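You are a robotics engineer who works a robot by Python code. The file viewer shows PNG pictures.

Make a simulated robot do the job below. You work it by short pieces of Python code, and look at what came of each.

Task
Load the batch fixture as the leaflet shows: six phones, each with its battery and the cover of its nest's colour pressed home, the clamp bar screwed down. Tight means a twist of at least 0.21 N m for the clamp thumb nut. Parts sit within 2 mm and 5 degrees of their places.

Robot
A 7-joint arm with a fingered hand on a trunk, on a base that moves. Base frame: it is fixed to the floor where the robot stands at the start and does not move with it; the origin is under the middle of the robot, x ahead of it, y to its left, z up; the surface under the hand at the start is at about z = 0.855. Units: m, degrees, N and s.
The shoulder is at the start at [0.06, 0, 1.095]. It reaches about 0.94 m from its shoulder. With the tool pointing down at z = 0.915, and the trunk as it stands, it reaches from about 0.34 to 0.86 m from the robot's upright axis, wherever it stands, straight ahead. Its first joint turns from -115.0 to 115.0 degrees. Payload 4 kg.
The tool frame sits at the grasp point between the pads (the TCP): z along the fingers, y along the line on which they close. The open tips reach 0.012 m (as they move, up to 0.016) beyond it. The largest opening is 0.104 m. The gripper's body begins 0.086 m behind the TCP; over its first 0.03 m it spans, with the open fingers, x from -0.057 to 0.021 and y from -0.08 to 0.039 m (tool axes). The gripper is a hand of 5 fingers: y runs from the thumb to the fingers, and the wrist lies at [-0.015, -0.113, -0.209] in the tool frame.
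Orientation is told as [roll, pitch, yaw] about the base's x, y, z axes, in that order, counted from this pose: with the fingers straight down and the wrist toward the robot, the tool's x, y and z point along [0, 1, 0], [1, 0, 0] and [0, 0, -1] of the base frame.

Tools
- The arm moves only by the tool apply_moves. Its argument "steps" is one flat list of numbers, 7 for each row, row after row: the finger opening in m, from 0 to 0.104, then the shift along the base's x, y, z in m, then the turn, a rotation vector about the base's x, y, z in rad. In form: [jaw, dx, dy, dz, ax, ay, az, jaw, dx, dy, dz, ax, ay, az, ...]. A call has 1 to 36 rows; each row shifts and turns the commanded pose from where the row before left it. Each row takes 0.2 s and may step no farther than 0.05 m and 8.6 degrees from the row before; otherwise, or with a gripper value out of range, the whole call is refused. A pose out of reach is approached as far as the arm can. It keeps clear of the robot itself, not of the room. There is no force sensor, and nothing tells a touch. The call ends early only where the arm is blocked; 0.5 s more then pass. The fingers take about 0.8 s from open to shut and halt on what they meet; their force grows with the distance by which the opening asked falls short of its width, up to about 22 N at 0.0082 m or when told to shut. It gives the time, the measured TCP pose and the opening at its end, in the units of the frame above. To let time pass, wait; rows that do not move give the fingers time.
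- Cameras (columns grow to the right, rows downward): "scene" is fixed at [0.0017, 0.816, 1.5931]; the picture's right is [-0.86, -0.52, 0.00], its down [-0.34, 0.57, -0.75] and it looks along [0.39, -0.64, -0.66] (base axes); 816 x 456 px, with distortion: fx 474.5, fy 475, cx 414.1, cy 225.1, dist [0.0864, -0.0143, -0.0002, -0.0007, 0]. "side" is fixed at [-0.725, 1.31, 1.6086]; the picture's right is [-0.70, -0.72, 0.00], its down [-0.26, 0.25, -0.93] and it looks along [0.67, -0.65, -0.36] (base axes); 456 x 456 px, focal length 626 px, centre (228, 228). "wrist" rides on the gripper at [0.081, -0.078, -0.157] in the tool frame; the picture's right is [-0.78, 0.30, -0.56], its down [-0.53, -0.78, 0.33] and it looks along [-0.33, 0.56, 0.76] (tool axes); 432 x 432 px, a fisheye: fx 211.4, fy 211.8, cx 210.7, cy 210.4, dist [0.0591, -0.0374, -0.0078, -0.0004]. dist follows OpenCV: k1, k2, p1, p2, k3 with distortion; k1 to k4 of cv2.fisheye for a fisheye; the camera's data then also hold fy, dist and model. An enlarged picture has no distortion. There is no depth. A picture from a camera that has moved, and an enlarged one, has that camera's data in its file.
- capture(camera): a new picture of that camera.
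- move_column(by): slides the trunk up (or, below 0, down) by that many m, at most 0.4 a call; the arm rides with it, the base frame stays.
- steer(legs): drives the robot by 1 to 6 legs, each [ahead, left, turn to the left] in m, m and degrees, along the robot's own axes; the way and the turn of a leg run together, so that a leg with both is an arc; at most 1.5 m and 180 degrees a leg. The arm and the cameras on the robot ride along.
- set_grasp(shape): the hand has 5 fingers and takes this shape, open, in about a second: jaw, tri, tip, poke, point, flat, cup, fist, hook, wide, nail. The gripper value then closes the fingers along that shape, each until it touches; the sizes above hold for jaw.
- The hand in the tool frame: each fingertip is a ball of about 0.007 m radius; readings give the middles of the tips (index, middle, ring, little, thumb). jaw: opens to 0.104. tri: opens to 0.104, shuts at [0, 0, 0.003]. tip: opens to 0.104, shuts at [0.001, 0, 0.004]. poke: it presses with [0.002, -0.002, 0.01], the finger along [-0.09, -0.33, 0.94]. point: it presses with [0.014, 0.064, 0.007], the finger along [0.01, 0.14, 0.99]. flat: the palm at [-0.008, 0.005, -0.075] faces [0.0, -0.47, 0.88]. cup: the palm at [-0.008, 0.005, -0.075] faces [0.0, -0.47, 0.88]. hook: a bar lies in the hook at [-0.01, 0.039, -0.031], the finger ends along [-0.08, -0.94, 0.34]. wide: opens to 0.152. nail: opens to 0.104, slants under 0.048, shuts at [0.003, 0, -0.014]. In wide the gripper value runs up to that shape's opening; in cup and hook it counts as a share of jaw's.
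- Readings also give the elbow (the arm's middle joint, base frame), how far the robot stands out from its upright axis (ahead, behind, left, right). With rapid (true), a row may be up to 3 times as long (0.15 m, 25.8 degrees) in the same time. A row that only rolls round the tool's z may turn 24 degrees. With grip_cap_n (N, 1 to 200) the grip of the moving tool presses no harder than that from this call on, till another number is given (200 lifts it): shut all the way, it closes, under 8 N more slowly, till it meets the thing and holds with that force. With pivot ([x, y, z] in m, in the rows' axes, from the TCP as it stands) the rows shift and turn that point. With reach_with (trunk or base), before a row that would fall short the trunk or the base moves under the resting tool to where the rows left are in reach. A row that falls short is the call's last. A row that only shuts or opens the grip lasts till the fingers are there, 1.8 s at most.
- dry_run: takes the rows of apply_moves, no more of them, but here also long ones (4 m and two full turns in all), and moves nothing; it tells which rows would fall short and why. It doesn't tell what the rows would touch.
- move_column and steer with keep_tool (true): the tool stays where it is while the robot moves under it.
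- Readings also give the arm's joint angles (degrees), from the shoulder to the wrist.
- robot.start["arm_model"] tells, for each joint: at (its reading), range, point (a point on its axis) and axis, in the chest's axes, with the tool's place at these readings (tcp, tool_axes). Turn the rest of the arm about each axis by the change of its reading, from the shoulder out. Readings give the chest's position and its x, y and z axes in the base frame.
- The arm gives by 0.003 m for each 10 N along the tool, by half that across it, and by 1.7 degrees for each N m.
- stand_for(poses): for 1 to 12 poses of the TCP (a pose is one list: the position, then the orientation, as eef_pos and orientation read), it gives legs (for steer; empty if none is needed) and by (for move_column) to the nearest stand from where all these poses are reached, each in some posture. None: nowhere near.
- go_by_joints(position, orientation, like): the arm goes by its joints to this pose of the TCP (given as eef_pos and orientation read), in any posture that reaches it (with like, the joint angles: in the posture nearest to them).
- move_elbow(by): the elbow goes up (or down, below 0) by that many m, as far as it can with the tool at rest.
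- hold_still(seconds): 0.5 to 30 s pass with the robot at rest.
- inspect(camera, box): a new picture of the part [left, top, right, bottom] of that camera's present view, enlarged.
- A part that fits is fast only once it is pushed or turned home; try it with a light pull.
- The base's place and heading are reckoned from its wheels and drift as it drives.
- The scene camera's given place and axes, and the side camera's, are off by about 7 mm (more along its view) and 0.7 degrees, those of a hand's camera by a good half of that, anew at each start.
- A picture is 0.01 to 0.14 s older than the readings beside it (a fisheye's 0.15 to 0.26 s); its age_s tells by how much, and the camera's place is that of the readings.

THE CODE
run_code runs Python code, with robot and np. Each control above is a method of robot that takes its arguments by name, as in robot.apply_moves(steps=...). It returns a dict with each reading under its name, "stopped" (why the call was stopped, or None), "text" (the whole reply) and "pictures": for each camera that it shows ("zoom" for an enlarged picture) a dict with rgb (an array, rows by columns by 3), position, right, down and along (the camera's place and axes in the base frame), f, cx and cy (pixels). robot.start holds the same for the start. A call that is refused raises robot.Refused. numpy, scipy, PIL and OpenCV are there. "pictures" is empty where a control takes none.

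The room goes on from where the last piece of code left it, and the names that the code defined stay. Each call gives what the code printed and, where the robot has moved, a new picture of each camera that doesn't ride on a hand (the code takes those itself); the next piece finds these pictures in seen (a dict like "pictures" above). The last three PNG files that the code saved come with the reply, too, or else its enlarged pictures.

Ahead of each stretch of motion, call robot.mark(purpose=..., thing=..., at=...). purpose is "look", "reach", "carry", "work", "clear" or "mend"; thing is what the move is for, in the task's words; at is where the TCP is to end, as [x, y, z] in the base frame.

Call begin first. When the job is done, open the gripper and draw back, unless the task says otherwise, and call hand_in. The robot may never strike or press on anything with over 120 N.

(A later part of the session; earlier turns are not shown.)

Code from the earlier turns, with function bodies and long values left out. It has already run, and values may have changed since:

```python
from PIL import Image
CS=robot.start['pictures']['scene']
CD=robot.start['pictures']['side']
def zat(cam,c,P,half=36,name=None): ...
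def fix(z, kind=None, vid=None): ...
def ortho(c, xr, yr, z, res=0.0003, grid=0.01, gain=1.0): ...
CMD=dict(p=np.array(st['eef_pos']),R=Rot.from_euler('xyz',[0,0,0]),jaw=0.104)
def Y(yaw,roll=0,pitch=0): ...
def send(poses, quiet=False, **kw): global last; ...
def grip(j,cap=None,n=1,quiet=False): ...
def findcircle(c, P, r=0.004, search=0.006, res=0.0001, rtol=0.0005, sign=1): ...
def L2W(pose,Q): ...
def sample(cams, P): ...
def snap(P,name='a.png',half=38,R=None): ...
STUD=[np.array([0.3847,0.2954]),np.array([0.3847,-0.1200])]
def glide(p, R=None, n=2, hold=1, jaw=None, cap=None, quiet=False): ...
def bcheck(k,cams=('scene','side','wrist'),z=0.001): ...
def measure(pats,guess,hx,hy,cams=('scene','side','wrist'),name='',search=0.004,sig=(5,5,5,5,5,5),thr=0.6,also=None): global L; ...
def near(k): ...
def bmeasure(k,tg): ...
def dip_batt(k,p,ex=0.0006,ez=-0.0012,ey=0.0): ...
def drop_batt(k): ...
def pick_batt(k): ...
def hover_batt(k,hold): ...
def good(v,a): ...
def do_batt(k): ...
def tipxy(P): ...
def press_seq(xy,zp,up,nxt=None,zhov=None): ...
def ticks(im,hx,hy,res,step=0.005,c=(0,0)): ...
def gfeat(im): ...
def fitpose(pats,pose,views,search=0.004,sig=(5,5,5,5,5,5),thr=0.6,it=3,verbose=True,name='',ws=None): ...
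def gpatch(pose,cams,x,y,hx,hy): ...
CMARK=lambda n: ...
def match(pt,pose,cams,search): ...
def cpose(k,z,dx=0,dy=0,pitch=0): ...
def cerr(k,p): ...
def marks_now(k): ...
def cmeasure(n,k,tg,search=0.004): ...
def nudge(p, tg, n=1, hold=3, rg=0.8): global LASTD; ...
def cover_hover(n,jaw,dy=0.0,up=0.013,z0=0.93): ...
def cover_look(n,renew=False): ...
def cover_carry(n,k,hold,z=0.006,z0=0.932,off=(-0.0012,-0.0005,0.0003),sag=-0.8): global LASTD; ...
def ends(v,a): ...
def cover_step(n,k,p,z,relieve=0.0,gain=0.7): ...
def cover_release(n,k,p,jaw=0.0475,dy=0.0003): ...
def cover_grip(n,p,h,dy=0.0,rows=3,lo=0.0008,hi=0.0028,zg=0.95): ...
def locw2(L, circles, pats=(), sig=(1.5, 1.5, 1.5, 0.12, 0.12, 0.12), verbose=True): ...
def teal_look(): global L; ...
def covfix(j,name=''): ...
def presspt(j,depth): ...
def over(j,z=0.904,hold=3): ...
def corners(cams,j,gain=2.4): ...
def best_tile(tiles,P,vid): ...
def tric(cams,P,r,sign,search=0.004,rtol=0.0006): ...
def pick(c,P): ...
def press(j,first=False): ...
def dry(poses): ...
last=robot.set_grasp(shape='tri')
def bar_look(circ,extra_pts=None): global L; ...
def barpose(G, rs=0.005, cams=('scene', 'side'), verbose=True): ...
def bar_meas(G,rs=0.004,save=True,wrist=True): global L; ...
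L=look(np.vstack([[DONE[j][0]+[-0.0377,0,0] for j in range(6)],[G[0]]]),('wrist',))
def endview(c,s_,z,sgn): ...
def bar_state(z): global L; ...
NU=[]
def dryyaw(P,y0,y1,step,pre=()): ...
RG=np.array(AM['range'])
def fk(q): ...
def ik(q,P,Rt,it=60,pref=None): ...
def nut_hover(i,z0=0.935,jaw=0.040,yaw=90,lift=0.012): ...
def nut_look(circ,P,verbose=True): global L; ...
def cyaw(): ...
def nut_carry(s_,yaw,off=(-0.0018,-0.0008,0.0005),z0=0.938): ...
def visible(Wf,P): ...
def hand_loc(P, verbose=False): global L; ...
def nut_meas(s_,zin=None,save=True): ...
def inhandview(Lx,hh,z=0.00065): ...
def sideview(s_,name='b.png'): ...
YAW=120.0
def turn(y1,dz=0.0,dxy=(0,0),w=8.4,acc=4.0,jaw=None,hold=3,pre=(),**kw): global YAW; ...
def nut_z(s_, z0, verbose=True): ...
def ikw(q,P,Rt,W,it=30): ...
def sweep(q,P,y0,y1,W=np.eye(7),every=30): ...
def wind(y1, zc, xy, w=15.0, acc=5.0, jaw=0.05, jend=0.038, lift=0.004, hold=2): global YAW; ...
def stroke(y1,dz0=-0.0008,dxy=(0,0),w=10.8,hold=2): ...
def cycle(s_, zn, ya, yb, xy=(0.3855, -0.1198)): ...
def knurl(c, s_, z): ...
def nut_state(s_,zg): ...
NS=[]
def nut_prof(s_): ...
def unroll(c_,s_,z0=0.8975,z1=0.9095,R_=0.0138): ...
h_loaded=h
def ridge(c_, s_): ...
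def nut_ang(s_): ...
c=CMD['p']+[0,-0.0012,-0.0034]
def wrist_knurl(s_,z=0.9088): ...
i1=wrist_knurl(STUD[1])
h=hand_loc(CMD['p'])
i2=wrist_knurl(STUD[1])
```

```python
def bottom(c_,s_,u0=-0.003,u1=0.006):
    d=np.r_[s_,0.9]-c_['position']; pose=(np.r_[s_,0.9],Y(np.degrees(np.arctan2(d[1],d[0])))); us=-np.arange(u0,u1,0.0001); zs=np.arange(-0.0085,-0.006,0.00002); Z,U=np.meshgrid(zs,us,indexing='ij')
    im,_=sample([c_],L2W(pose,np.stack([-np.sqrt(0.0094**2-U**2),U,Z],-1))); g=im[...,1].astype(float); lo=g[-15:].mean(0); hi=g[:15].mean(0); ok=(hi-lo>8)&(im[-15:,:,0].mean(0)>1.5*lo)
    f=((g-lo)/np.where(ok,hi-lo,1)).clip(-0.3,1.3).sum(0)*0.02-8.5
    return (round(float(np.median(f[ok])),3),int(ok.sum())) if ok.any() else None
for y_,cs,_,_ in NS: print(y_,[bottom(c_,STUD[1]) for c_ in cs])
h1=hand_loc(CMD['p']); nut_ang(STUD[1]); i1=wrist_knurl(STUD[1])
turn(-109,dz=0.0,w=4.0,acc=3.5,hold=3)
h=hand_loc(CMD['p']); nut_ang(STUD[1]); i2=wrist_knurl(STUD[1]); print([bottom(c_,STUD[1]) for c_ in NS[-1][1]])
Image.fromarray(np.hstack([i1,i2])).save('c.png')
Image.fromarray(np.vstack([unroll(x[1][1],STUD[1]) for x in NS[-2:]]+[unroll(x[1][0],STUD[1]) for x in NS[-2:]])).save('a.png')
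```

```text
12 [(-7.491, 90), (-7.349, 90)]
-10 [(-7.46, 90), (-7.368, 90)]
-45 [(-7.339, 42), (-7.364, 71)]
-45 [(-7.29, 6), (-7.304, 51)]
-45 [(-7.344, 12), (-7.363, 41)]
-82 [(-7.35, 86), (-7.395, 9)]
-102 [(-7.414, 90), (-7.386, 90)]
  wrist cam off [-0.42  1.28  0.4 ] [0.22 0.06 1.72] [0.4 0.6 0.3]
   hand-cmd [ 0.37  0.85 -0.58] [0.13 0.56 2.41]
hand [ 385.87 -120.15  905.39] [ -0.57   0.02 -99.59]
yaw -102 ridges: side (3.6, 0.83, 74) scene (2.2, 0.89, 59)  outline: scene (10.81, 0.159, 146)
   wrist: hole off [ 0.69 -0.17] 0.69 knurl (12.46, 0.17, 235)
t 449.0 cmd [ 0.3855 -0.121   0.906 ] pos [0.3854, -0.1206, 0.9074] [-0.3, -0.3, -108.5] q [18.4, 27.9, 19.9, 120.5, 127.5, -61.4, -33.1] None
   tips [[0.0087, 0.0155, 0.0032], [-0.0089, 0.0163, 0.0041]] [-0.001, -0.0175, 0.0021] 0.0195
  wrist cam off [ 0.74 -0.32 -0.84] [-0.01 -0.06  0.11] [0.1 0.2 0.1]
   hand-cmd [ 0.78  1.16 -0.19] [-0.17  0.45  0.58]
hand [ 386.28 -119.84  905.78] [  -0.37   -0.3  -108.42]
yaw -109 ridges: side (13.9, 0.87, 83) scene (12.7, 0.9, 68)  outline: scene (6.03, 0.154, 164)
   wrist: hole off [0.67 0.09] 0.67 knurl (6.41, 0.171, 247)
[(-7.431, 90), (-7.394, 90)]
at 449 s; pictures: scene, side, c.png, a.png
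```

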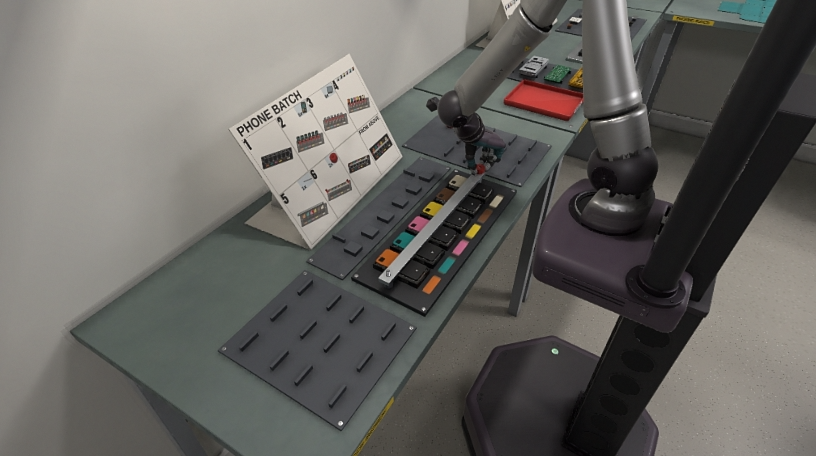

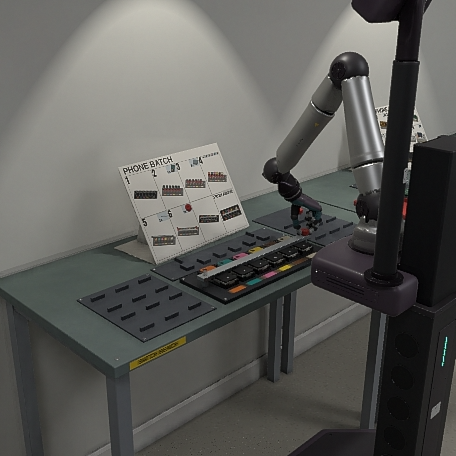

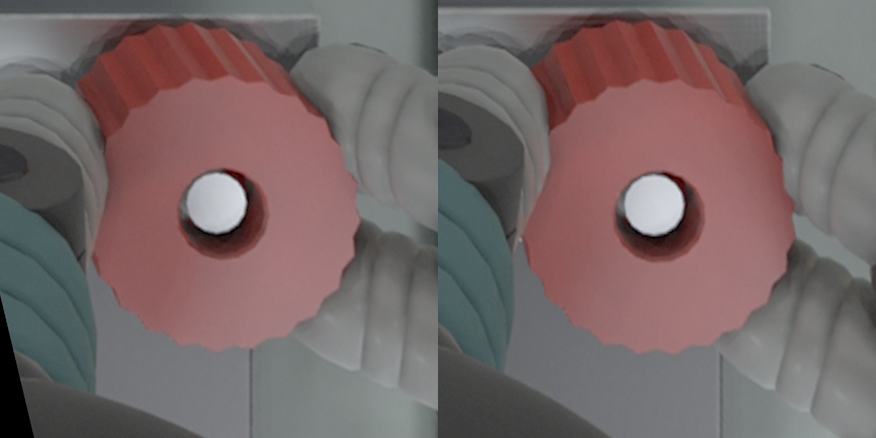

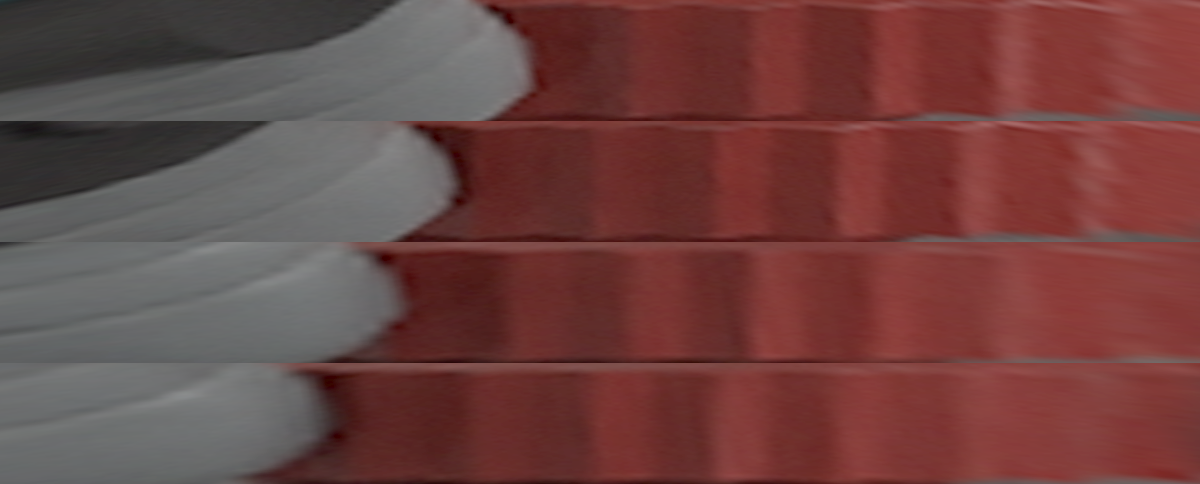

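```python
def phase(s_):
    cs=[fix(zat(cam,fix(C),np.r_[s_,0.905],12),cam) for cam,C in (('side',CD),('scene',CS))]; NS.append((YAW,cs,None,None))
    h=hand_loc(CMD['p']); c=L['wloc'][0]; A,rr,s=findcircle(c,np.r_[s_,0.9088],0.0042,0.002,sign=-1,rtol=0.0002)
    kw=knurl(c,A[:2],0.9088); ks=knurl(cs[1],s_,0.9088); print('yaw',YAW,'knurl wrist',kw,'scene',ks,'ridges',ridge(cs[0],s_),ridge(cs[1],s_)); return kw[0],h
k0=6.41
for y_ in (-119,-129,-139):
    turn(y_,w=5.0,acc=3.5,hold=3); k1,h=phase(STUD[1]); f=(k0-k1+2)%15-2; print('  ==> nut followed',round(f,1),'of 10'); k0=k1
    if f<2.0: break
sideview(STUD[1])
```

```text
t 450.8 cmd [ 0.3855 -0.121   0.906 ] pos [0.3843, -0.1267, 0.9074] [-0.4, -0.7, -119.1] q [18.8, 30.0, 19.0, 116.5, 133.2, -66.0, -29.8] None
   tips [[0.0103, 0.0087, 0.0034], [-0.0057, 0.0113, 0.0055]] [0.0149, 0.003, -0.0044] 0.0058
  wrist cam off [ 1.82  0.44 -0.8 ] [ 0.02 -0.14  0.14] [0.3 0.4 0.1]
   hand-cmd [ 1.   -5.41  0.84] [-0.26  0.67  0.03]
hand [ 386.5  -126.41  906.81] [  -0.46   -0.56 -118.96]
yaw -119 knurl wrist (0.0, 0.0, 0) scene (4.52, 0.134, 213) ridges (11.8, 0.55, 101) (10.7, 0.59, 107)
  ==> nut followed 6.4 of 10
t 452.1 cmd [ 0.3855 -0.121   0.906 ] pos [0.3839, -0.127, 0.9075] [-0.4, -0.5, -129.3] q [19.4, 31.8, 18.3, 112.9, 138.8, -69.6, -26.0] None
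   tips [[0.0103, 0.0087, 0.0034], [-0.0055, 0.0121, 0.0047]] [0.0147, 0.0025, -0.0033] 0.0053
  wrist cam off [-0.5   0.37 -0.65] [ 0.   -0.    0.01] [0.1 0.  0. ]
   hand-cmd [-0.88 -5.9   0.99] [ 0.01  0.68 -0.23]
hand [ 384.62 -126.9   906.97] [  -0.54   -0.42 -129.23]
yaw -129 knurl wrist (0.0, 0.0, 0) scene (4.49, 0.131, 226) ridges (12.0, 0.52, 100) (10.6, 0.53, 107)
  ==> nut followed 0.0 of 10
at 452 s; pictures: scene, side, b.png
```

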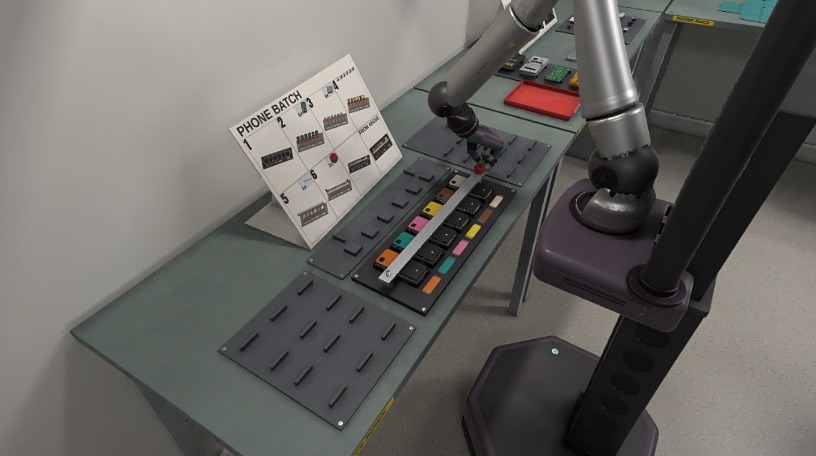

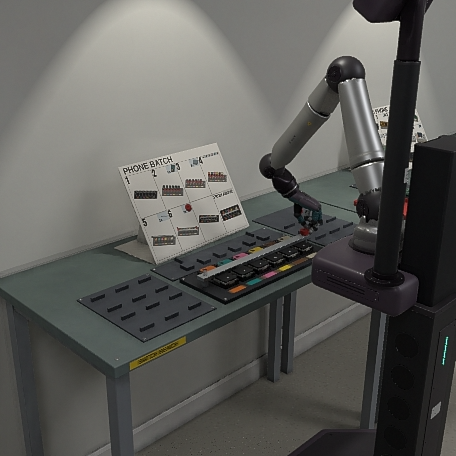

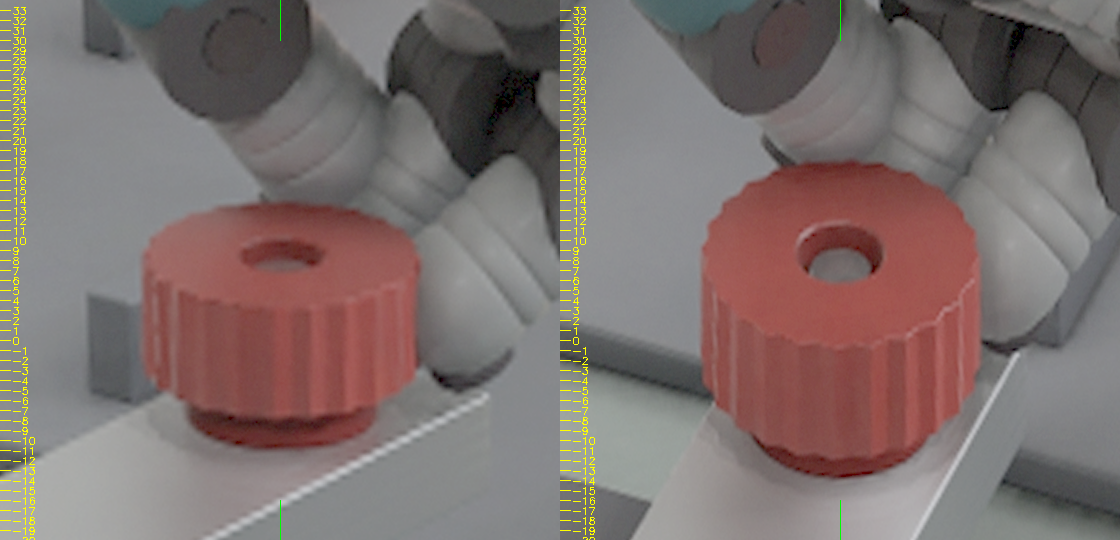

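```python
robot.mark(purpose="mend",thing="regrip the right thumb nut after the thumb slid off",at=[STUD[1][0],STUD[1][1],0.906])
c0=CMD['p'].copy(); R0_=CMD['R']; c1=c0+[-0.0011,0,0]
send([(c0+[0,0,0.003],R0_,0.040),(c0+[0,0,0.005],R0_,0.040),(c1+[0,0,0.005],R0_,0.040),(c1+[0,0,0.002],Y(-130.5),0.040)]+[(c1,Y(-132),0.040)]*4,quiet=True); YAW=-132
print(last['eef_pos'],last['orientation'],last['fingertips'],last['joint angles'])
k1,h=phase(STUD[1]); h_free=h; sideview(STUD[1])
```

```text
[0.384, -0.121, 0.907] [-0.5, -0.3, -131.9] [[0.0089, 0.0273, 0.0044], [-0.0083, 0.0275, 0.0046], [-0.0247, -0.007, -0.0551], [-0.0362, -0.0089, -0.061], [-0.0008, -0.0278, 0.0028]] [19.2, 32.2, 18.5, 112.1, 140.6, -70.4, -24.7]
  wrist cam off [ 0.35 -1.81  0.33] [ 0.25 -0.01  0.04] [0.4 0.1 0.6 0.7]
   hand-cmd [0.81 0.85 0.26] [0.57 0.53 0.15]
hand [ 385.21 -120.15  906.24] [  -0.78    0.08 -131.85]
yaw -132 knurl wrist (5.24, 0.19, 279) scene (5.1, 0.19, 288) ridges (13.1, 0.83, 107) (11.9, 0.85, 99)
at 454 s; pictures: scene, side, b.png
```

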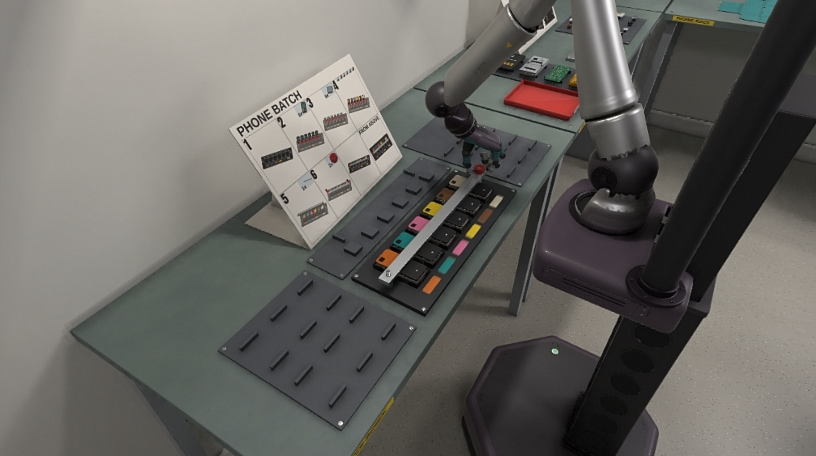

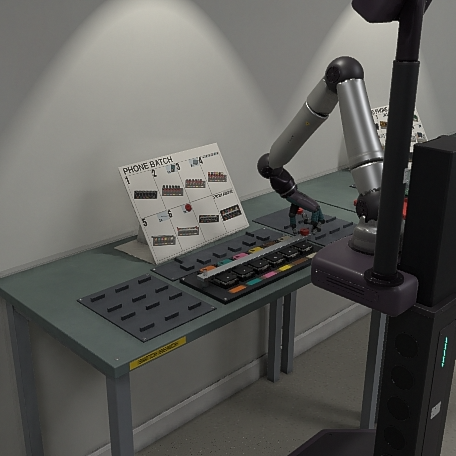

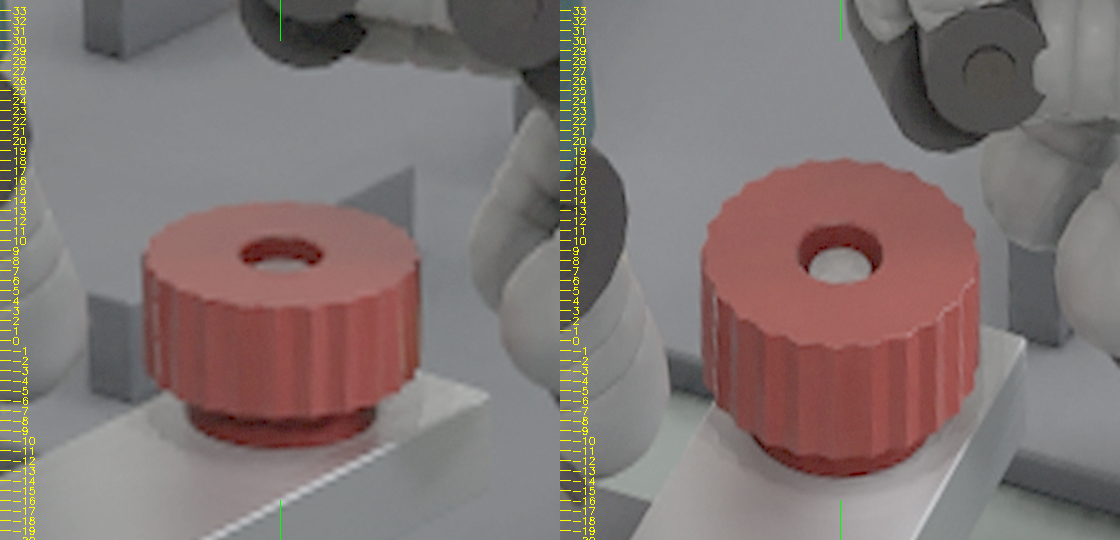

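```python
robot.mark(purpose="work",thing="tighten the right thumb nut",at=[STUD[1][0],STUD[1][1],0.906])
grip(0.0,cap=200,quiet=True); print(last['orientation'],last['fingertips'])
turn(-138,w=3.0,acc=3.0,hold=2)
k2,h=phase(STUD[1]); sideview(STUD[1])
```

```text
[-0.4, -0.2, -131.8] [[0.0091, 0.0165, 0.0043], [-0.0081, 0.0157, 0.0046], [-0.0247, -0.0072, -0.0603], [-0.0357, -0.0077, -0.0657], [-0.0001, -0.0178, 0.0037]]
t 456.4 cmd [ 0.3844 -0.121   0.906 ] pos [0.3841, -0.121, 0.907] [-0.4, -0.1, -137.9] q [19.7, 33.1, 18.1, 110.3, 143.8, -72.2, -22.1] None
   tips [[0.0093, 0.0146, 0.004], [-0.0081, 0.0157, 0.0046]] [-0.0018, -0.0177, 0.0036] 0.0168
  wrist cam off [ 0.34 -0.49 -0.41] [ 0.28 -0.04  0.24] [0.3 0.3 0.5 0.7]
   hand-cmd [1.01 0.74 0.25] [0.6  0.48 0.32]
hand [ 385.41 -120.26  906.22] [  -0.76    0.05 -137.68]
yaw -138 knurl wrist (5.96, 0.169, 223) scene (5.35, 0.16, 214) ridges (6.0, 0.45, 95) (11.8, 0.82, 91)
at 456 s; pictures: scene, side, b.png
```

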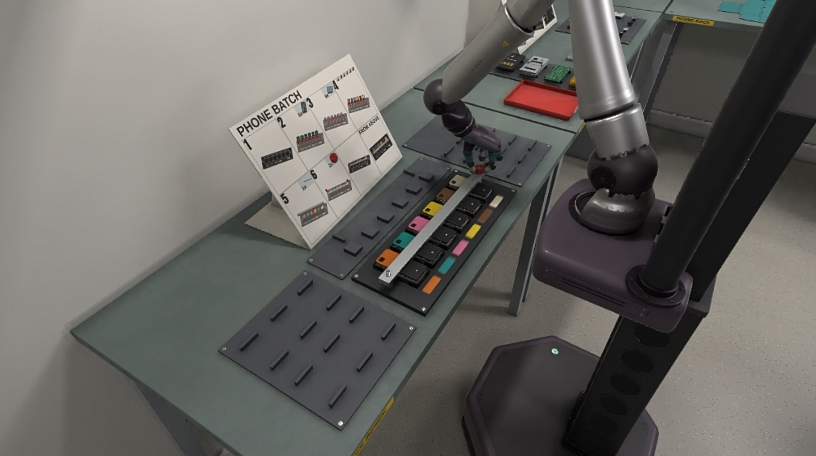

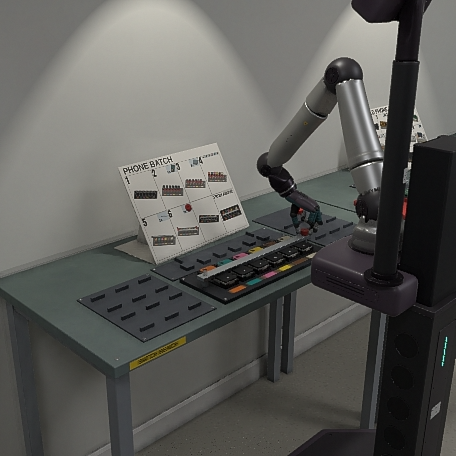

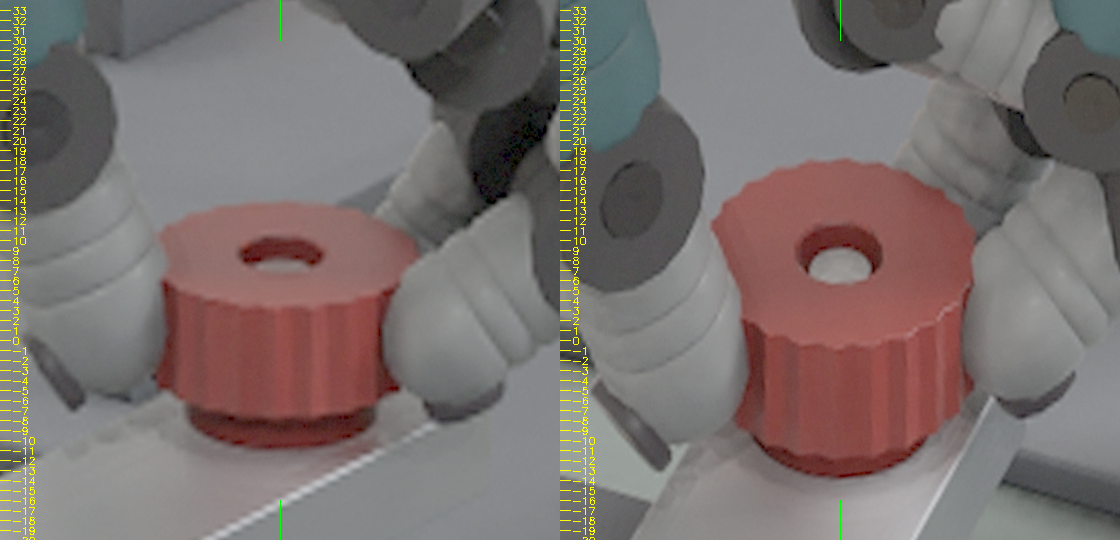

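```python
turn(-147,w=3.5,acc=3.0,hold=2)
k3,h=phase(STUD[1]); sideview(STUD[1]); h_loaded=h
```

```text
t 457.7 cmd [ 0.3844 -0.121   0.906 ] pos [0.3841, -0.1211, 0.9069] [-0.3, -0.1, -146.5] q [20.4, 34.4, 17.3, 107.7, 148.0, -74.4, -18.3] None
   tips [[0.0105, 0.0134, 0.0046], [-0.0081, 0.0157, 0.0046]] [-0.0049, -0.0189, 0.003] 0.0162
  wrist cam off [-0.08 -0.11 -0.72] [-0.1   0.    0.04] [0.2 0.1 0.4 0.1]
   hand-cmd [ 1.38 -0.03  1.03] [0.14 0.26 0.58]
hand [ 385.78 -121.03  907.  ] [  -0.26   -0.14 -146.42]
yaw -147 knurl wrist (4.87, 0.144, 231) scene (4.36, 0.182, 210) ridges (5.5, 0.37, 94) (10.1, 0.33, 97)
at 458 s; pictures: scene, side, b.png
```

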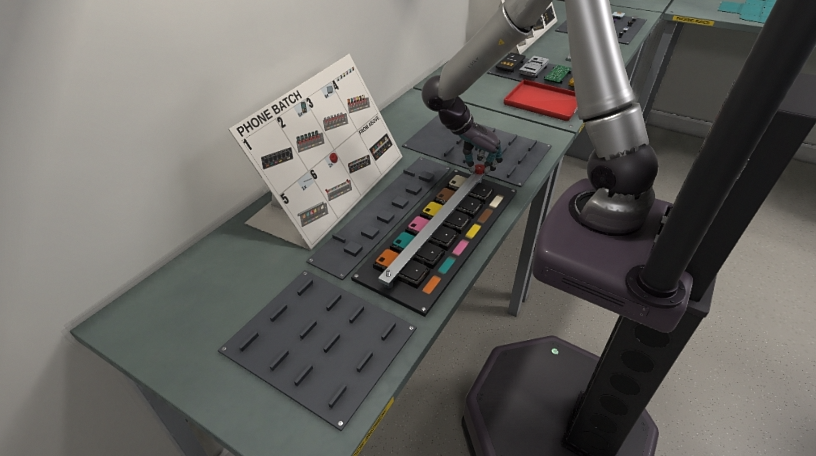

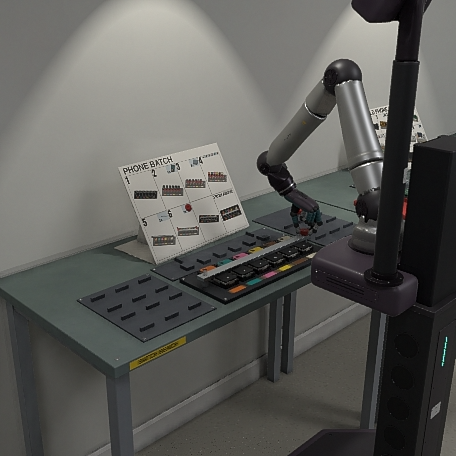

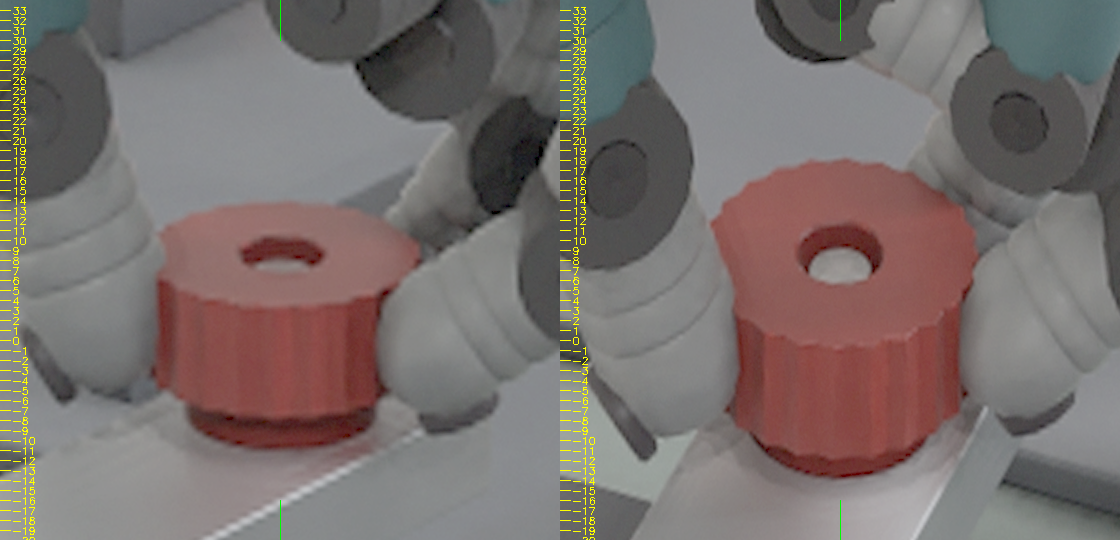

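```python
r=dry([(CMD['p'],Y(y)) for y in (-151,-156)])
if 'every row is in reach' in r['text']:
    turn(-156,w=3.5,acc=3.0,hold=2)
    k4,h=phase(STUD[1]); sideview(STUD[1]); h_loaded=h
```

```text
every row is in reach
fingertips at the last pose, as now bent (base frame): [[0.375, -0.135, 0.902], [0.366, -0.12, 0.903], [0.378, -0.096, 0.972], [0.373, -0.085, 0.978], [0.399, -0.109, 0.903]]
t 458.8 cmd [ 0.3844 -0.121   0.906 ] pos [0.384, -0.1178, 0.9055] [-0.4, -0.2, -155.5] q [21.2, 35.8, 16.6, 105.2, 152.9, -76.7, -14.2] None
   tips [[0.0096, 0.0161, 0.0036], [-0.0093, 0.0143, 0.003]] [-0.0022, -0.0175, 0.0031] 0.0163
  wrist cam off [0.35 0.4  0.3 ] [ 0.02 -0.01  0.65] [0.5 0.2 0.2 0.2]
   hand-cmd [0.18 2.82 1.01] [0.48 0.31 1.09]
hand [ 384.58 -118.18  906.98] [  -0.56   -0.08 -154.91]
yaw -156 knurl wrist (4.54, 0.153, 227) scene (4.08, 0.198, 172) ridges (5.2, 0.91, 70) (5.0, 0.94, 78)
at 459 s; pictures: scene, side, b.png
```

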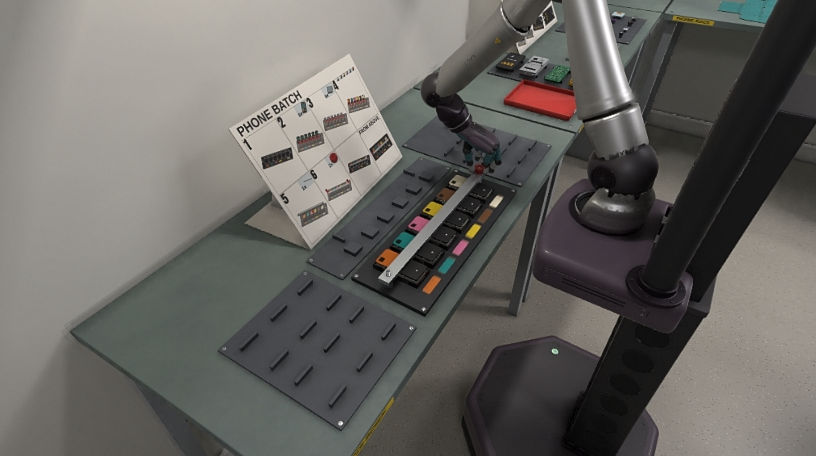

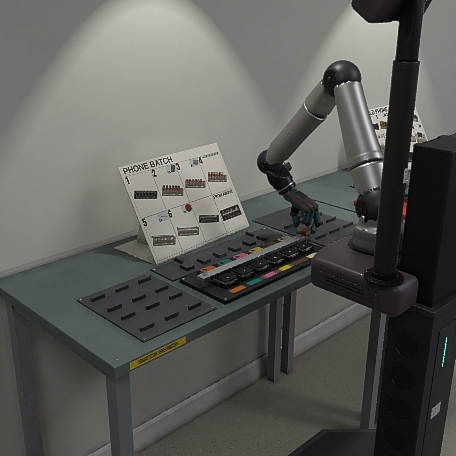

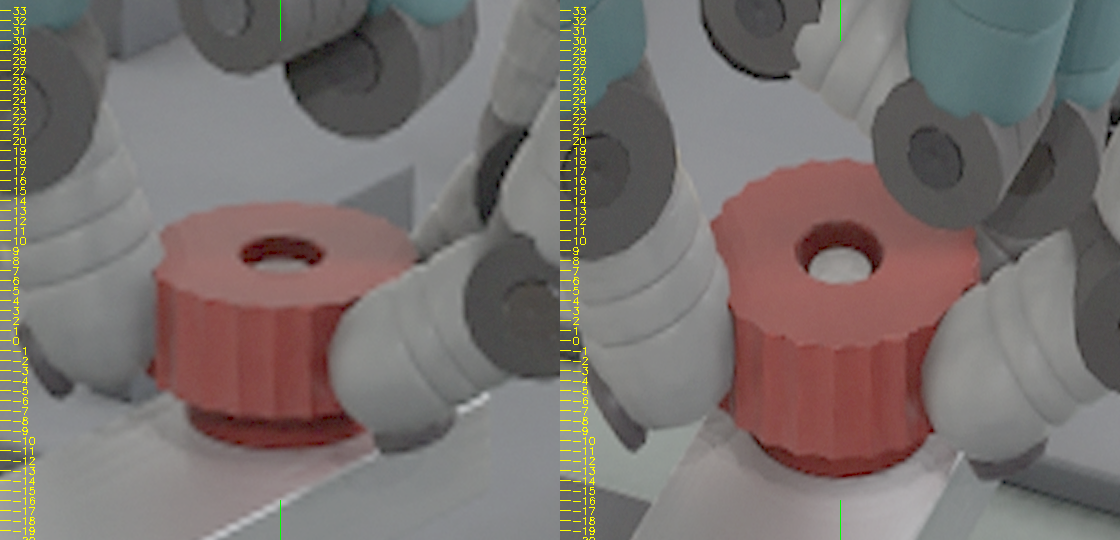

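```python
robot.mark(purpose="clear",thing="right thumb nut",at=[STUD[1][0],STUD[1][1],0.94])
o_l=last['orientation']; q_l=last['joint angles']
send([(CMD['p'],CMD['R'],0.042)]*3,quiet=True); print(o_l,q_l); print(last['orientation'],last['joint angles'],last['eef_pos'])
k5,h=phase(STUD[1]); print('spring-back',(h[1]*h_loaded[1].inv()).as_rotvec(degrees=True).round(2)); sideview(STUD[1])
```

```text
[-0.4, -0.2, -155.5] [21.2, 35.8, 16.6, 105.2, 152.9, -76.7, -14.2]
[-0.5, -0.1, -156.1] [21.3, 35.8, 16.5, 105.1, 153.1, -76.8, -14.1] [0.3826, -0.1191, 0.9069]
  wrist cam off [-0.1  -0.86  0.15] [-0.08  0.03 -0.01] [0.1 0.1 0.2 0. ]
   hand-cmd [0.03 1.54 0.43] [ 0.34  0.45 -0.08]
hand [ 384.43 -119.46  906.4 ] [  -0.5    -0.27 -156.08]
yaw -156 knurl wrist (4.94, 0.178, 267) scene (4.38, 0.107, 216) ridges (5.4, 0.81, 107) (5.0, 0.39, 107)
spring-back [-0.13  0.14 -1.17]
at 460 s; pictures: scene, side, b.png
```

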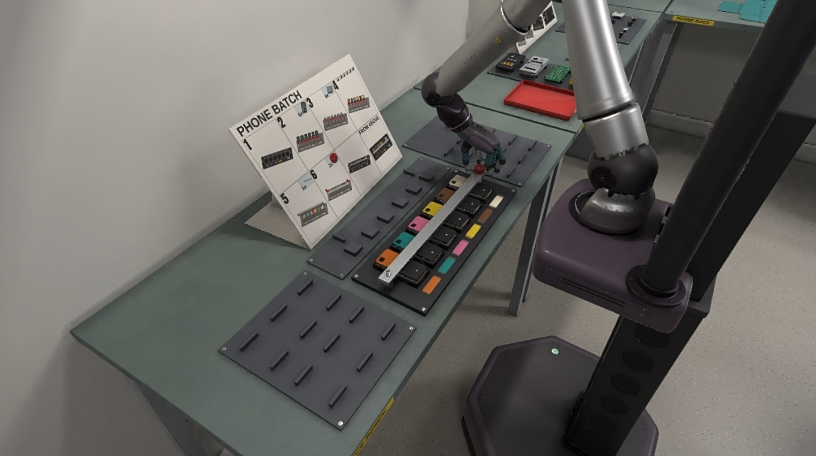

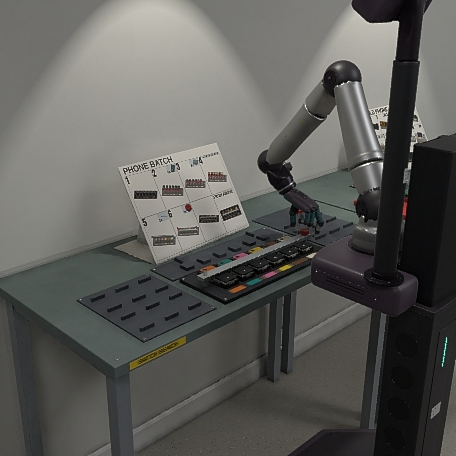

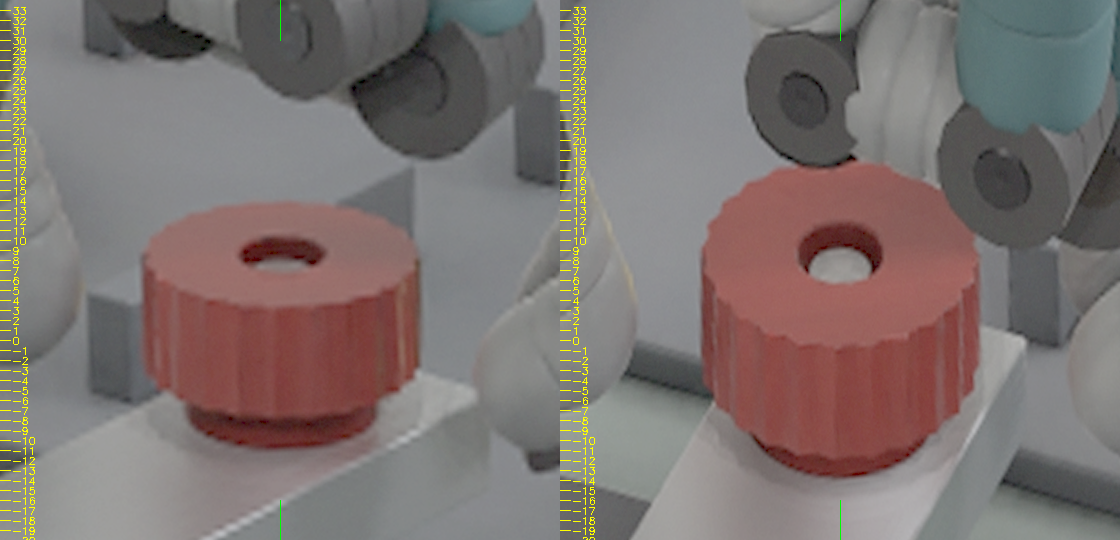

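```python
def simpath(q,pts,n=40,pr_=4):
    out=[]
    for (p0,y0),(p1,y1) in zip(pts[:-1],pts[1:]):
        worst=0; lim=[]
        for f in np.linspace(0,1,n+1)[1:]:
            q1=ikw(q,np.array(p0)*(1-f)+np.array(p1)*f,Y(y0+(y1-y0)*f),np.eye(7)); worst=max(worst,np.abs(q1-q).max()/max(abs(y1-y0)/n,np.linalg.norm(np.array(p1)-p0)/n*180)); q=q1; lim.append(np.minimum(q-RG[:,0],RG[:,1]-q))
        lim=np.min(lim,0); print(np.round(p1,3),y1,q.round(0),'rate',round(worst,1),'margin',lim.min().round(0),'j',lim.argmin()+1,'elbow',fk(q)[2][3].round(2))
    return q
qn=np.array(last['joint angles']); S0=np.r_[STUD[0],0.91]; N1=np.r_[NU[1][:2],0.87]
for yp in (0,30):
  print('pickup yaw',yp)
  q=simpath(qn,[(np.r_[STUD[1],0.906],-156),(np.r_[STUD[1],0.94],-156),(N1+[0,0,0.05],yp),(N1,yp),(N1+[0,0,0.05],yp),([0.46,-0.1,0.95],yp+70),(S0+[0,0,0.04],200),(S0,200),(S0,-80),(S0,250),(S0,-80),(S0,250),(S0,-90)],n=60)
```

```text
pickup yaw 0
[ 0.385 -0.12   0.94 ] -156 [ 22.  32.  17. 104. 154. -81. -16.] rate 3.1 margin 10.0 j 5 elbow [ 0.23 -0.07  1.39]
[ 0.584 -0.339  0.92 ] 0 [  76.   67.   66.   78.  125.  -37. -191.] rate 2.2 margin -19.0 j 7 elbow [ 0.14 -0.31  1.23]
[ 0.584 -0.339  0.87 ] 0 [  75.   71.   62.   78.  123.  -32. -191.] rate 0.6 margin -19.0 j 7 elbow [ 0.15 -0.32  1.21]
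[ 0.584 -0.339  0.92 ] 0 [  76.   67.   66.   78.  125.  -37. -191.] rate 0.6 margin -19.0 j 7 elbow [ 0.14 -0.31  1.23]
[ 0.46 -0.1   0.95] 70 [  82.   75.   89.  103.  135.  -63. -238.] rate 0.9 margin -66.0 j 7 elbow [ 0.11 -0.33  1.18]
[0.385 0.295 0.95 ] 200 [  -1.   81.   89.   75.  131. -111. -297.] rate 0.7 margin -125.0 j 7 elbow [0.41 0.01 1.15]
[0.385 0.295 0.91 ] 200 [  -1.   85.   87.   76.  128. -108. -298.] rate 0.5 margin -126.0 j 7 elbow [0.41 0.01 1.13]
[0.385 0.295 0.91 ] -80 [-93.  62. -63.  89. 201. -76. -70.] rate 3.6 margin -123.0 j 7 elbow [0.04 0.31 1.26]
[0.385 0.295 0.91 ] 250 [ -10.   83.   85.   80.  111. -121. -338.] rate 2.9 margin -166.0 j 7 elbow [0.4  0.06 1.14]
[0.385 0.295 0.91 ] -80 [-93.  62. -62.  89. 201. -75. -70.] rate 5.2 margin -161.0 j 7 elbow [0.04 0.31 1.26]
[0.385 0.295 0.91 ] 250 [ -10.   83.   85.   80.  111. -122. -338.] rate 3.1 margin -166.0 j 7 elbow [0.4  0.06 1.14]
[0.385 0.295 0.91 ] -90 [-24.  54.  46.  86. 131. -95.  -8.] rate 4.7 margin -161.0 j 7 elbow [0.32 0.11 1.3 ]
pickup yaw 30
[ 0.385 -0.12   0.94 ] -156 [ 22.  32.  17. 104. 154. -81. -16.] rate 3.1 margin 10.0 j 5 elbow [ 0.23 -0.07  1.39]
[ 0.584 -0.339  0.92 ] 30 [  74.   80.   80.   63.  132.  -60. -232.] rate 2.4 margin -60.0 j 7 elbow [ 0.15 -0.33  1.16]
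[ 0.584 -0.339  0.87 ] 30 [  74.   85.   78.   63.  130.  -56. -233.] rate 0.5 margin -61.0 j 7 elbow [ 0.16 -0.33  1.13]
[ 0.584 -0.339  0.92 ] 30 [  74.   80.   80.   63.  132.  -60. -232.] rate 0.5 margin -61.0 j 7 elbow [ 0.15 -0.33  1.16]
[ 0.46 -0.1   0.95] 100 [  72.   80.   90.   92.  137.  -84. -262.] rate 0.6 margin -90.0 j 7 elbow [ 0.17 -0.33  1.16]
[0.385 0.295 0.95 ] 200 [  -1.   81.   89.   75.  131. -111. -297.] rate 0.9 margin -125.0 j 7 elbow [0.41 0.01 1.15]
[0.385 0.295 0.91 ] 200 [  -1.   85.   87.   76.  128. -108. -298.] rate 0.5 margin -126.0 j 7 elbow [0.41 0.01 1.13]
[0.385 0.295 0.91 ] -80 [-93.  62. -63.  89. 201. -76. -70.] rate 3.5 margin -123.0 j 7 elbow [0.04 0.31 1.26]
[0.385 0.295 0.91 ] 250 [ -10.   83.   85.   80.  111. -121. -338.] rate 2.9 margin -166.0 j 7 elbow [0.4  0.06 1.14]
[0.385 0.295 0.91 ] -80 [-93.  62. -62.  89. 201. -75. -70.] rate 4.8 margin -161.0 j 7 elbow [0.04 0.31 1.26]
[0.385 0.295 0.91 ] 250 [ -10.   83.   85.   80.  111. -122. -338.] rate 3.0 margin -166.0 j 7 elbow [0.4  0.06 1.14]
[0.385 0.295 0.91 ] -90 [-24.  54.  45.  86. 132. -95.  -8.] rate 5.3 margin -161.0 j 7 elbow [0.32 0.12 1.3 ]
at 460 s; pictures: none, as the robot has not moved
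```

```python
def sweep2(q,P,y0,y1,st=3):
    st=-st if y1<y0 else st; worst=0; ylim=None; m6=99
    for y in np.arange(y0+st,y1+st/2,st):
        q1=ikw(q,P,Y(y),np.eye(7)); worst=max(worst,np.abs(q1-q).max()/abs(st)); q=q1
        if ylim is None and ((q<RG[:,0]+2)|(q>RG[:,1]-2)).any(): ylim=(y,int(np.minimum(q-RG[:,0],RG[:,1]-q).argmin()+1))
    return q,round(worst,1),ylim
for q3 in (-30,-15,0,10,20,30,40,50,60):
    q,e=ik(np.array([-45.,40,q3,95,150,-75,-25]),S0,Y(-75),it=200,pref=q3)
    qa,w1,l1=sweep2(q,S0,-75,252); qb,w2,l2=sweep2(q,S0,-75,-120)
    print(q3,q.round(0),'-> 252:',qa.round(0),'rate',w1,'limit at',l1,'| cw limit',l2)
```

```text
-30 [-76.  46. -30.  91. 171. -70. -50.] -> 252: [ -69.   52.  -32.   80.    6.   86. -213.] rate 1.1 limit at (np.float64(-72.0), 5) | cw limit (np.float64(-78.0), 5)
-15 [-65.  43. -15.  91. 160. -72. -42.] -> 252: [ -15.   66.   62.   80.  -52.  106. -169.] rate 4.2 limit at None | cw limit (np.float64(-81.0), 5)
0 [-55.  42.   0.  91. 151. -75. -35.] -> 252: [ -16.   63.   58.   80.  -49.  104. -171.] rate 2.3 limit at (np.float64(252.0), 7) | cw limit (np.float64(-99.0), 5)
10 [-48.  42.  10.  91. 146. -78. -31.] -> 252: [ -18.   61.   54.   80.  -46.  102. -173.] rate 1.8 limit at (np.float64(249.0), 7) | cw limit (np.float64(-108.0), 5)
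20 [-41.  43.  20.  91. 140. -80. -27.] -> 252: [ -21.   58.   49.   80.  -43.   99. -175.] rate 1.4 limit at (np.float64(246.0), 7) | cw limit (np.float64(-120.0), 5)
30 [-34.  46.  30.  91. 135. -84. -24.] -> 252: [ -24.   55.   42.   80.  -38.   97. -178.] rate 0.9 limit at (np.float64(240.0), 7) | cw limit None
40 [-28.  49.  40.  91. 129. -88. -20.] -> 252: [ -30.   51.   31.   80.  -31.   93. -183.] rate 1.3 limit at (np.float64(231.0), 7) | cw limit None
50 [-22.  53.  50.  91. 123. -93. -16.] -> 252: [ -10.   83.   86.   80.  110. -122. -339.] rate 4.4 limit at (np.float64(78.0), 7) | cw limit None
60 [ -17.   59.   60.   91.  116. -100.  -12.] -> 252: [ -10.   84.   87.   80.  109. -123. -339.] rate 2.6 limit at (np.float64(78.0), 7) | cw limit None
at 460 s; pictures: none, as the robot has not moved
```

```python
for yp,mid in ((-90,None),(-60,None),(-30,None),(40,([0.42,-0.16,0.95],-20))):
  print('pickup yaw',yp)
  pts=[(np.r_[STUD[1],0.906],-156),(np.r_[STUD[1],0.94],-156)]+([mid] if mid else [])+[(N1+[0,0,0.05],yp),(N1,yp),(N1+[0,0,0.06],yp),(S0+[0,0,0.04],230),(S0,230),(S0,-95),(S0,230)]
  q=simpath(qn,pts,n=60)
```

```text
pickup yaw -90
[ 0.385 -0.12   0.94 ] -156 [ 22.  32.  17. 104. 154. -81. -16.] rate 3.1 margin 10.0 j 5 elbow [ 0.23 -0.07  1.39]
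[ 0.584 -0.339  0.92 ] -90 [ 34.  51.  17.  74. 119. -56. -79.] rate 1.2 margin 11.0 j 5 elbow [ 0.28 -0.15  1.32]
[ 0.584 -0.339  0.87 ] -90 [ 33.  56.  15.  74. 117. -53. -74.] rate 0.6 margin 45.0 j 5 elbow [ 0.3  -0.16  1.29]
[ 0.584 -0.339  0.93 ] -90 [ 35.  50.  18.  74. 120. -57. -80.] rate 0.6 margin 44.0 j 5 elbow [ 0.28 -0.15  1.32]
[0.385 0.295 0.95 ] 230 [  -7.   82.   90.   75.  121. -122. -320.] rate 1.6 margin -148.0 j 7 elbow [0.4  0.04 1.15]
[0.385 0.295 0.91 ] 230 [  -7.   85.   88.   76.  118. -119. -321.] rate 0.5 margin -149.0 j 7 elbow [0.41 0.04 1.13]
[0.385 0.295 0.91 ] -95 [-21.  57.  51.  84. 130. -99.  -3.] rate 3.1 margin -145.0 j 7 elbow [0.34 0.1  1.28]
[0.385 0.295 0.91 ] 230 [  -7.   85.   87.   76.  118. -119. -321.] rate 3.4 margin -149.0 j 7 elbow [0.41 0.04 1.13]
pickup yaw -60
[ 0.385 -0.12   0.94 ] -156 [ 22.  32.  17. 104. 154. -81. -16.] rate 3.1 margin 10.0 j 5 elbow [ 0.23 -0.07  1.39]
[ 0.584 -0.339  0.92 ] -60 [  44.   46.   22.   84.  112.  -35. -100.] rate 1.4 margin 11.0 j 5 elbow [ 0.24 -0.17  1.34]
[ 0.584 -0.339  0.87 ] -60 [ 41.  51.  18.  84. 106. -31. -92.] rate 0.9 margin 52.0 j 5 elbow [ 0.27 -0.18  1.32]
[ 0.584 -0.339  0.93 ] -60 [  44.   45.   23.   84.  113.  -36. -101.] rate 0.9 margin 51.0 j 5 elbow [ 0.24 -0.17  1.34]
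[0.385 0.295 0.95 ] 230 [  -7.   81.   90.   75.  121. -122. -320.] rate 1.4 margin -148.0 j 7 elbow [0.4  0.04 1.15]
[0.385 0.295 0.91 ] 230 [  -7.   85.   87.   76.  118. -119. -321.] rate 0.5 margin -149.0 j 7 elbow [0.41 0.04 1.13]
[0.385 0.295 0.91 ] -95 [-22.  56.  49.  84. 132. -98.  -4.] rate 3.2 margin -145.0 j 7 elbow [0.33 0.11 1.29]
[0.385 0.295 0.91 ] 230 [  -7.   85.   87.   76.  118. -119. -321.] rate 3.5 margin -149.0 j 7 elbow [0.41 0.04 1.13]
pickup yaw -30
[ 0.385 -0.12   0.94 ] -156 [ 22.  32.  17. 104. 154. -81. -16.] rate 3.1 margin 10.0 j 5 elbow [ 0.23 -0.07  1.39]
[ 0.584 -0.339  0.92 ] -30 [  61.   50.   39.   86.  117.  -24. -140.] rate 2.2 margin 11.0 j 5 elbow [ 0.19 -0.23  1.32]
[ 0.584 -0.339  0.87 ] -30 [  56.   54.   32.   86.  111.  -17. -132.] rate 1.0 margin 32.0 j 7 elbow [ 0.22 -0.23  1.3 ]
[ 0.584 -0.339  0.93 ] -30 [  62.   50.   41.   85.  118.  -25. -141.] rate 1.0 margin 31.0 j 7 elbow [ 0.19 -0.23  1.32]
[0.385 0.295 0.95 ] 230 [  -7.   81.   89.   75.  121. -122. -320.] rate 1.3 margin -148.0 j 7 elbow [0.4  0.04 1.15]
[0.385 0.295 0.91 ] 230 [  -7.   84.   87.   76.  118. -119. -321.] rate 0.5 margin -149.0 j 7 elbow [0.41 0.04 1.13]
[0.385 0.295 0.91 ] -95 [-24.  55.  45.  84. 134. -96.  -5.] rate 4.4 margin -145.0 j 7 elbow [0.32 0.11 1.3 ]
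[0.385 0.295 0.91 ] 230 [  -7.   84.   87.   76.  118. -119. -321.] rate 4.6 margin -149.0 j 7 elbow [0.41 0.04 1.13]
pickup yaw 40
[ 0.385 -0.12   0.94 ] -156 [ 22.  32.  17. 104. 154. -81. -16.] rate 3.1 margin 10.0 j 5 elbow [ 0.23 -0.07  1.39]
[ 0.42 -0.16  0.95] -20 [ 43.  12.  16. 131.  79.   2. -88.] rate 0.9 margin 11.0 j 5 elbow [ 0.11 -0.05  1.44]
[ 0.584 -0.339  0.92 ] 40 [ 45.  59.   4.  56.  37.  65. -99.] rate 2.0 margin 22.0 j 4 elbow [ 0.27 -0.21  1.28]
[ 0.584 -0.339  0.87 ] 40 [  46.   63.    5.   57.   38.   62. -103.] rate 0.5 margin 50.0 j 6 elbow [ 0.28 -0.22  1.25]
[ 0.584 -0.339  0.93 ] 40 [ 45.  58.   4.  56.  37.  66. -99.] rate 0.5 margin 49.0 j 6 elbow [ 0.27 -0.21  1.28]
[0.385 0.295 0.95 ] 230 [ -23.   52.   38.   76.  -23.  100. -167.] rate 0.7 margin 5.0 j 7 elbow [0.31 0.11 1.31]
[0.385 0.295 0.91 ] 230 [ -24.   55.   37.   76.  -25.   96. -166.] rate 0.6 margin 5.0 j 7 elbow [0.32 0.12 1.3 ]
[0.385 0.295 0.91 ] -95 [-32.  50.  31.  84. 143. -91. -11.] rate 0.8 margin 9.0 j 7 elbow [0.29 0.14 1.32]
[0.385 0.295 0.91 ] 230 [ -24.   55.   37.   76.  -25.   96. -166.] rate 0.8 margin 6.0 j 7 elbow [0.32 0.12 1.3 ]
at 460 s; pictures: none, as the robot has not moved
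```

```python
from scipy.interpolate import PchipInterpolator as PC
def keyed(rows,yaws,ss,zs,p1,jaw):
    p0=CMD['p'].copy(); t=np.arange(1,rows[-1]+1); f=[PC(rows,v)(t) for v in (yaws,ss,zs)]
    return [(np.r_[p0[:2]+(np.array(p1[:2])-p0[:2])*s,z],Y(y),jaw) for y,s,z in zip(*f)],f[0]
def simrows(q,ps):
    lim=[];rate=0
    for p_,R_,j_ in ps:
        q1=ikw(q,p_,R_,np.eye(7)); rate=max(rate,np.abs(q1-q).max()); q=q1; lim.append(np.minimum(q-RG[:,0],RG[:,1]-q))
    lim=np.min(lim,0); print('model',q.round(0),'max step',round(rate),'margin',lim.min().round(0),'j',lim.argmin()+1); return q,lim.min()
c=NU[1][:2]+[0.0015,0.001]
ps,ys=keyed([0,3,8,15,20,24,28],[-156,-145,-92,-15,25,38,40],[0,0,0.03,0.2,0.62,0.95,1],[0.906,0.925,0.945,0.95,0.94,0.915,0.888],c,0.042)
q,m=simrows(qn,ps); r=dry([(a_,b_) for a_,b_,_ in ps])
if 'every row is in reach' in r['text'] and q[5]>0:
    robot.mark(purpose="reach",thing="second thumb nut",at=[NU[1][0],NU[1][1],0.869])
    r=send(ps+[ps[-1]]*3,quiet=True,rapid=True); YAW=40; print(r['t'],r['eef_pos'],r['orientation'],r['joint angles'],r['stopped'])
    W=robot.capture(camera='wrist')['pictures']['wrist']; Image.fromarray(W['rgb']).resize((864,864)).save('b.png')
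    snap(NU[1],'a.png',20)
```

```text
model [  47.   62.    8.   57.   35.   62. -100.] max step 10 margin 12.0 j 5
every row is in reach
fingertips at the last pose, as now bent (base frame): [[0.6, -0.313, 0.885], [0.612, -0.327, 0.885], [0.595, -0.361, 0.945], [0.601, -0.371, 0.951], [0.563, -0.356, 0.886]]
467.5 [0.586, -0.3359, 0.8878] [-0.4, -0.1, 40.0] [44.4, 60.6, 2.3, 58.2, 40.1, 62.6, -103.0] None
at 467 s; pictures: scene, side, b.png, a.png
```

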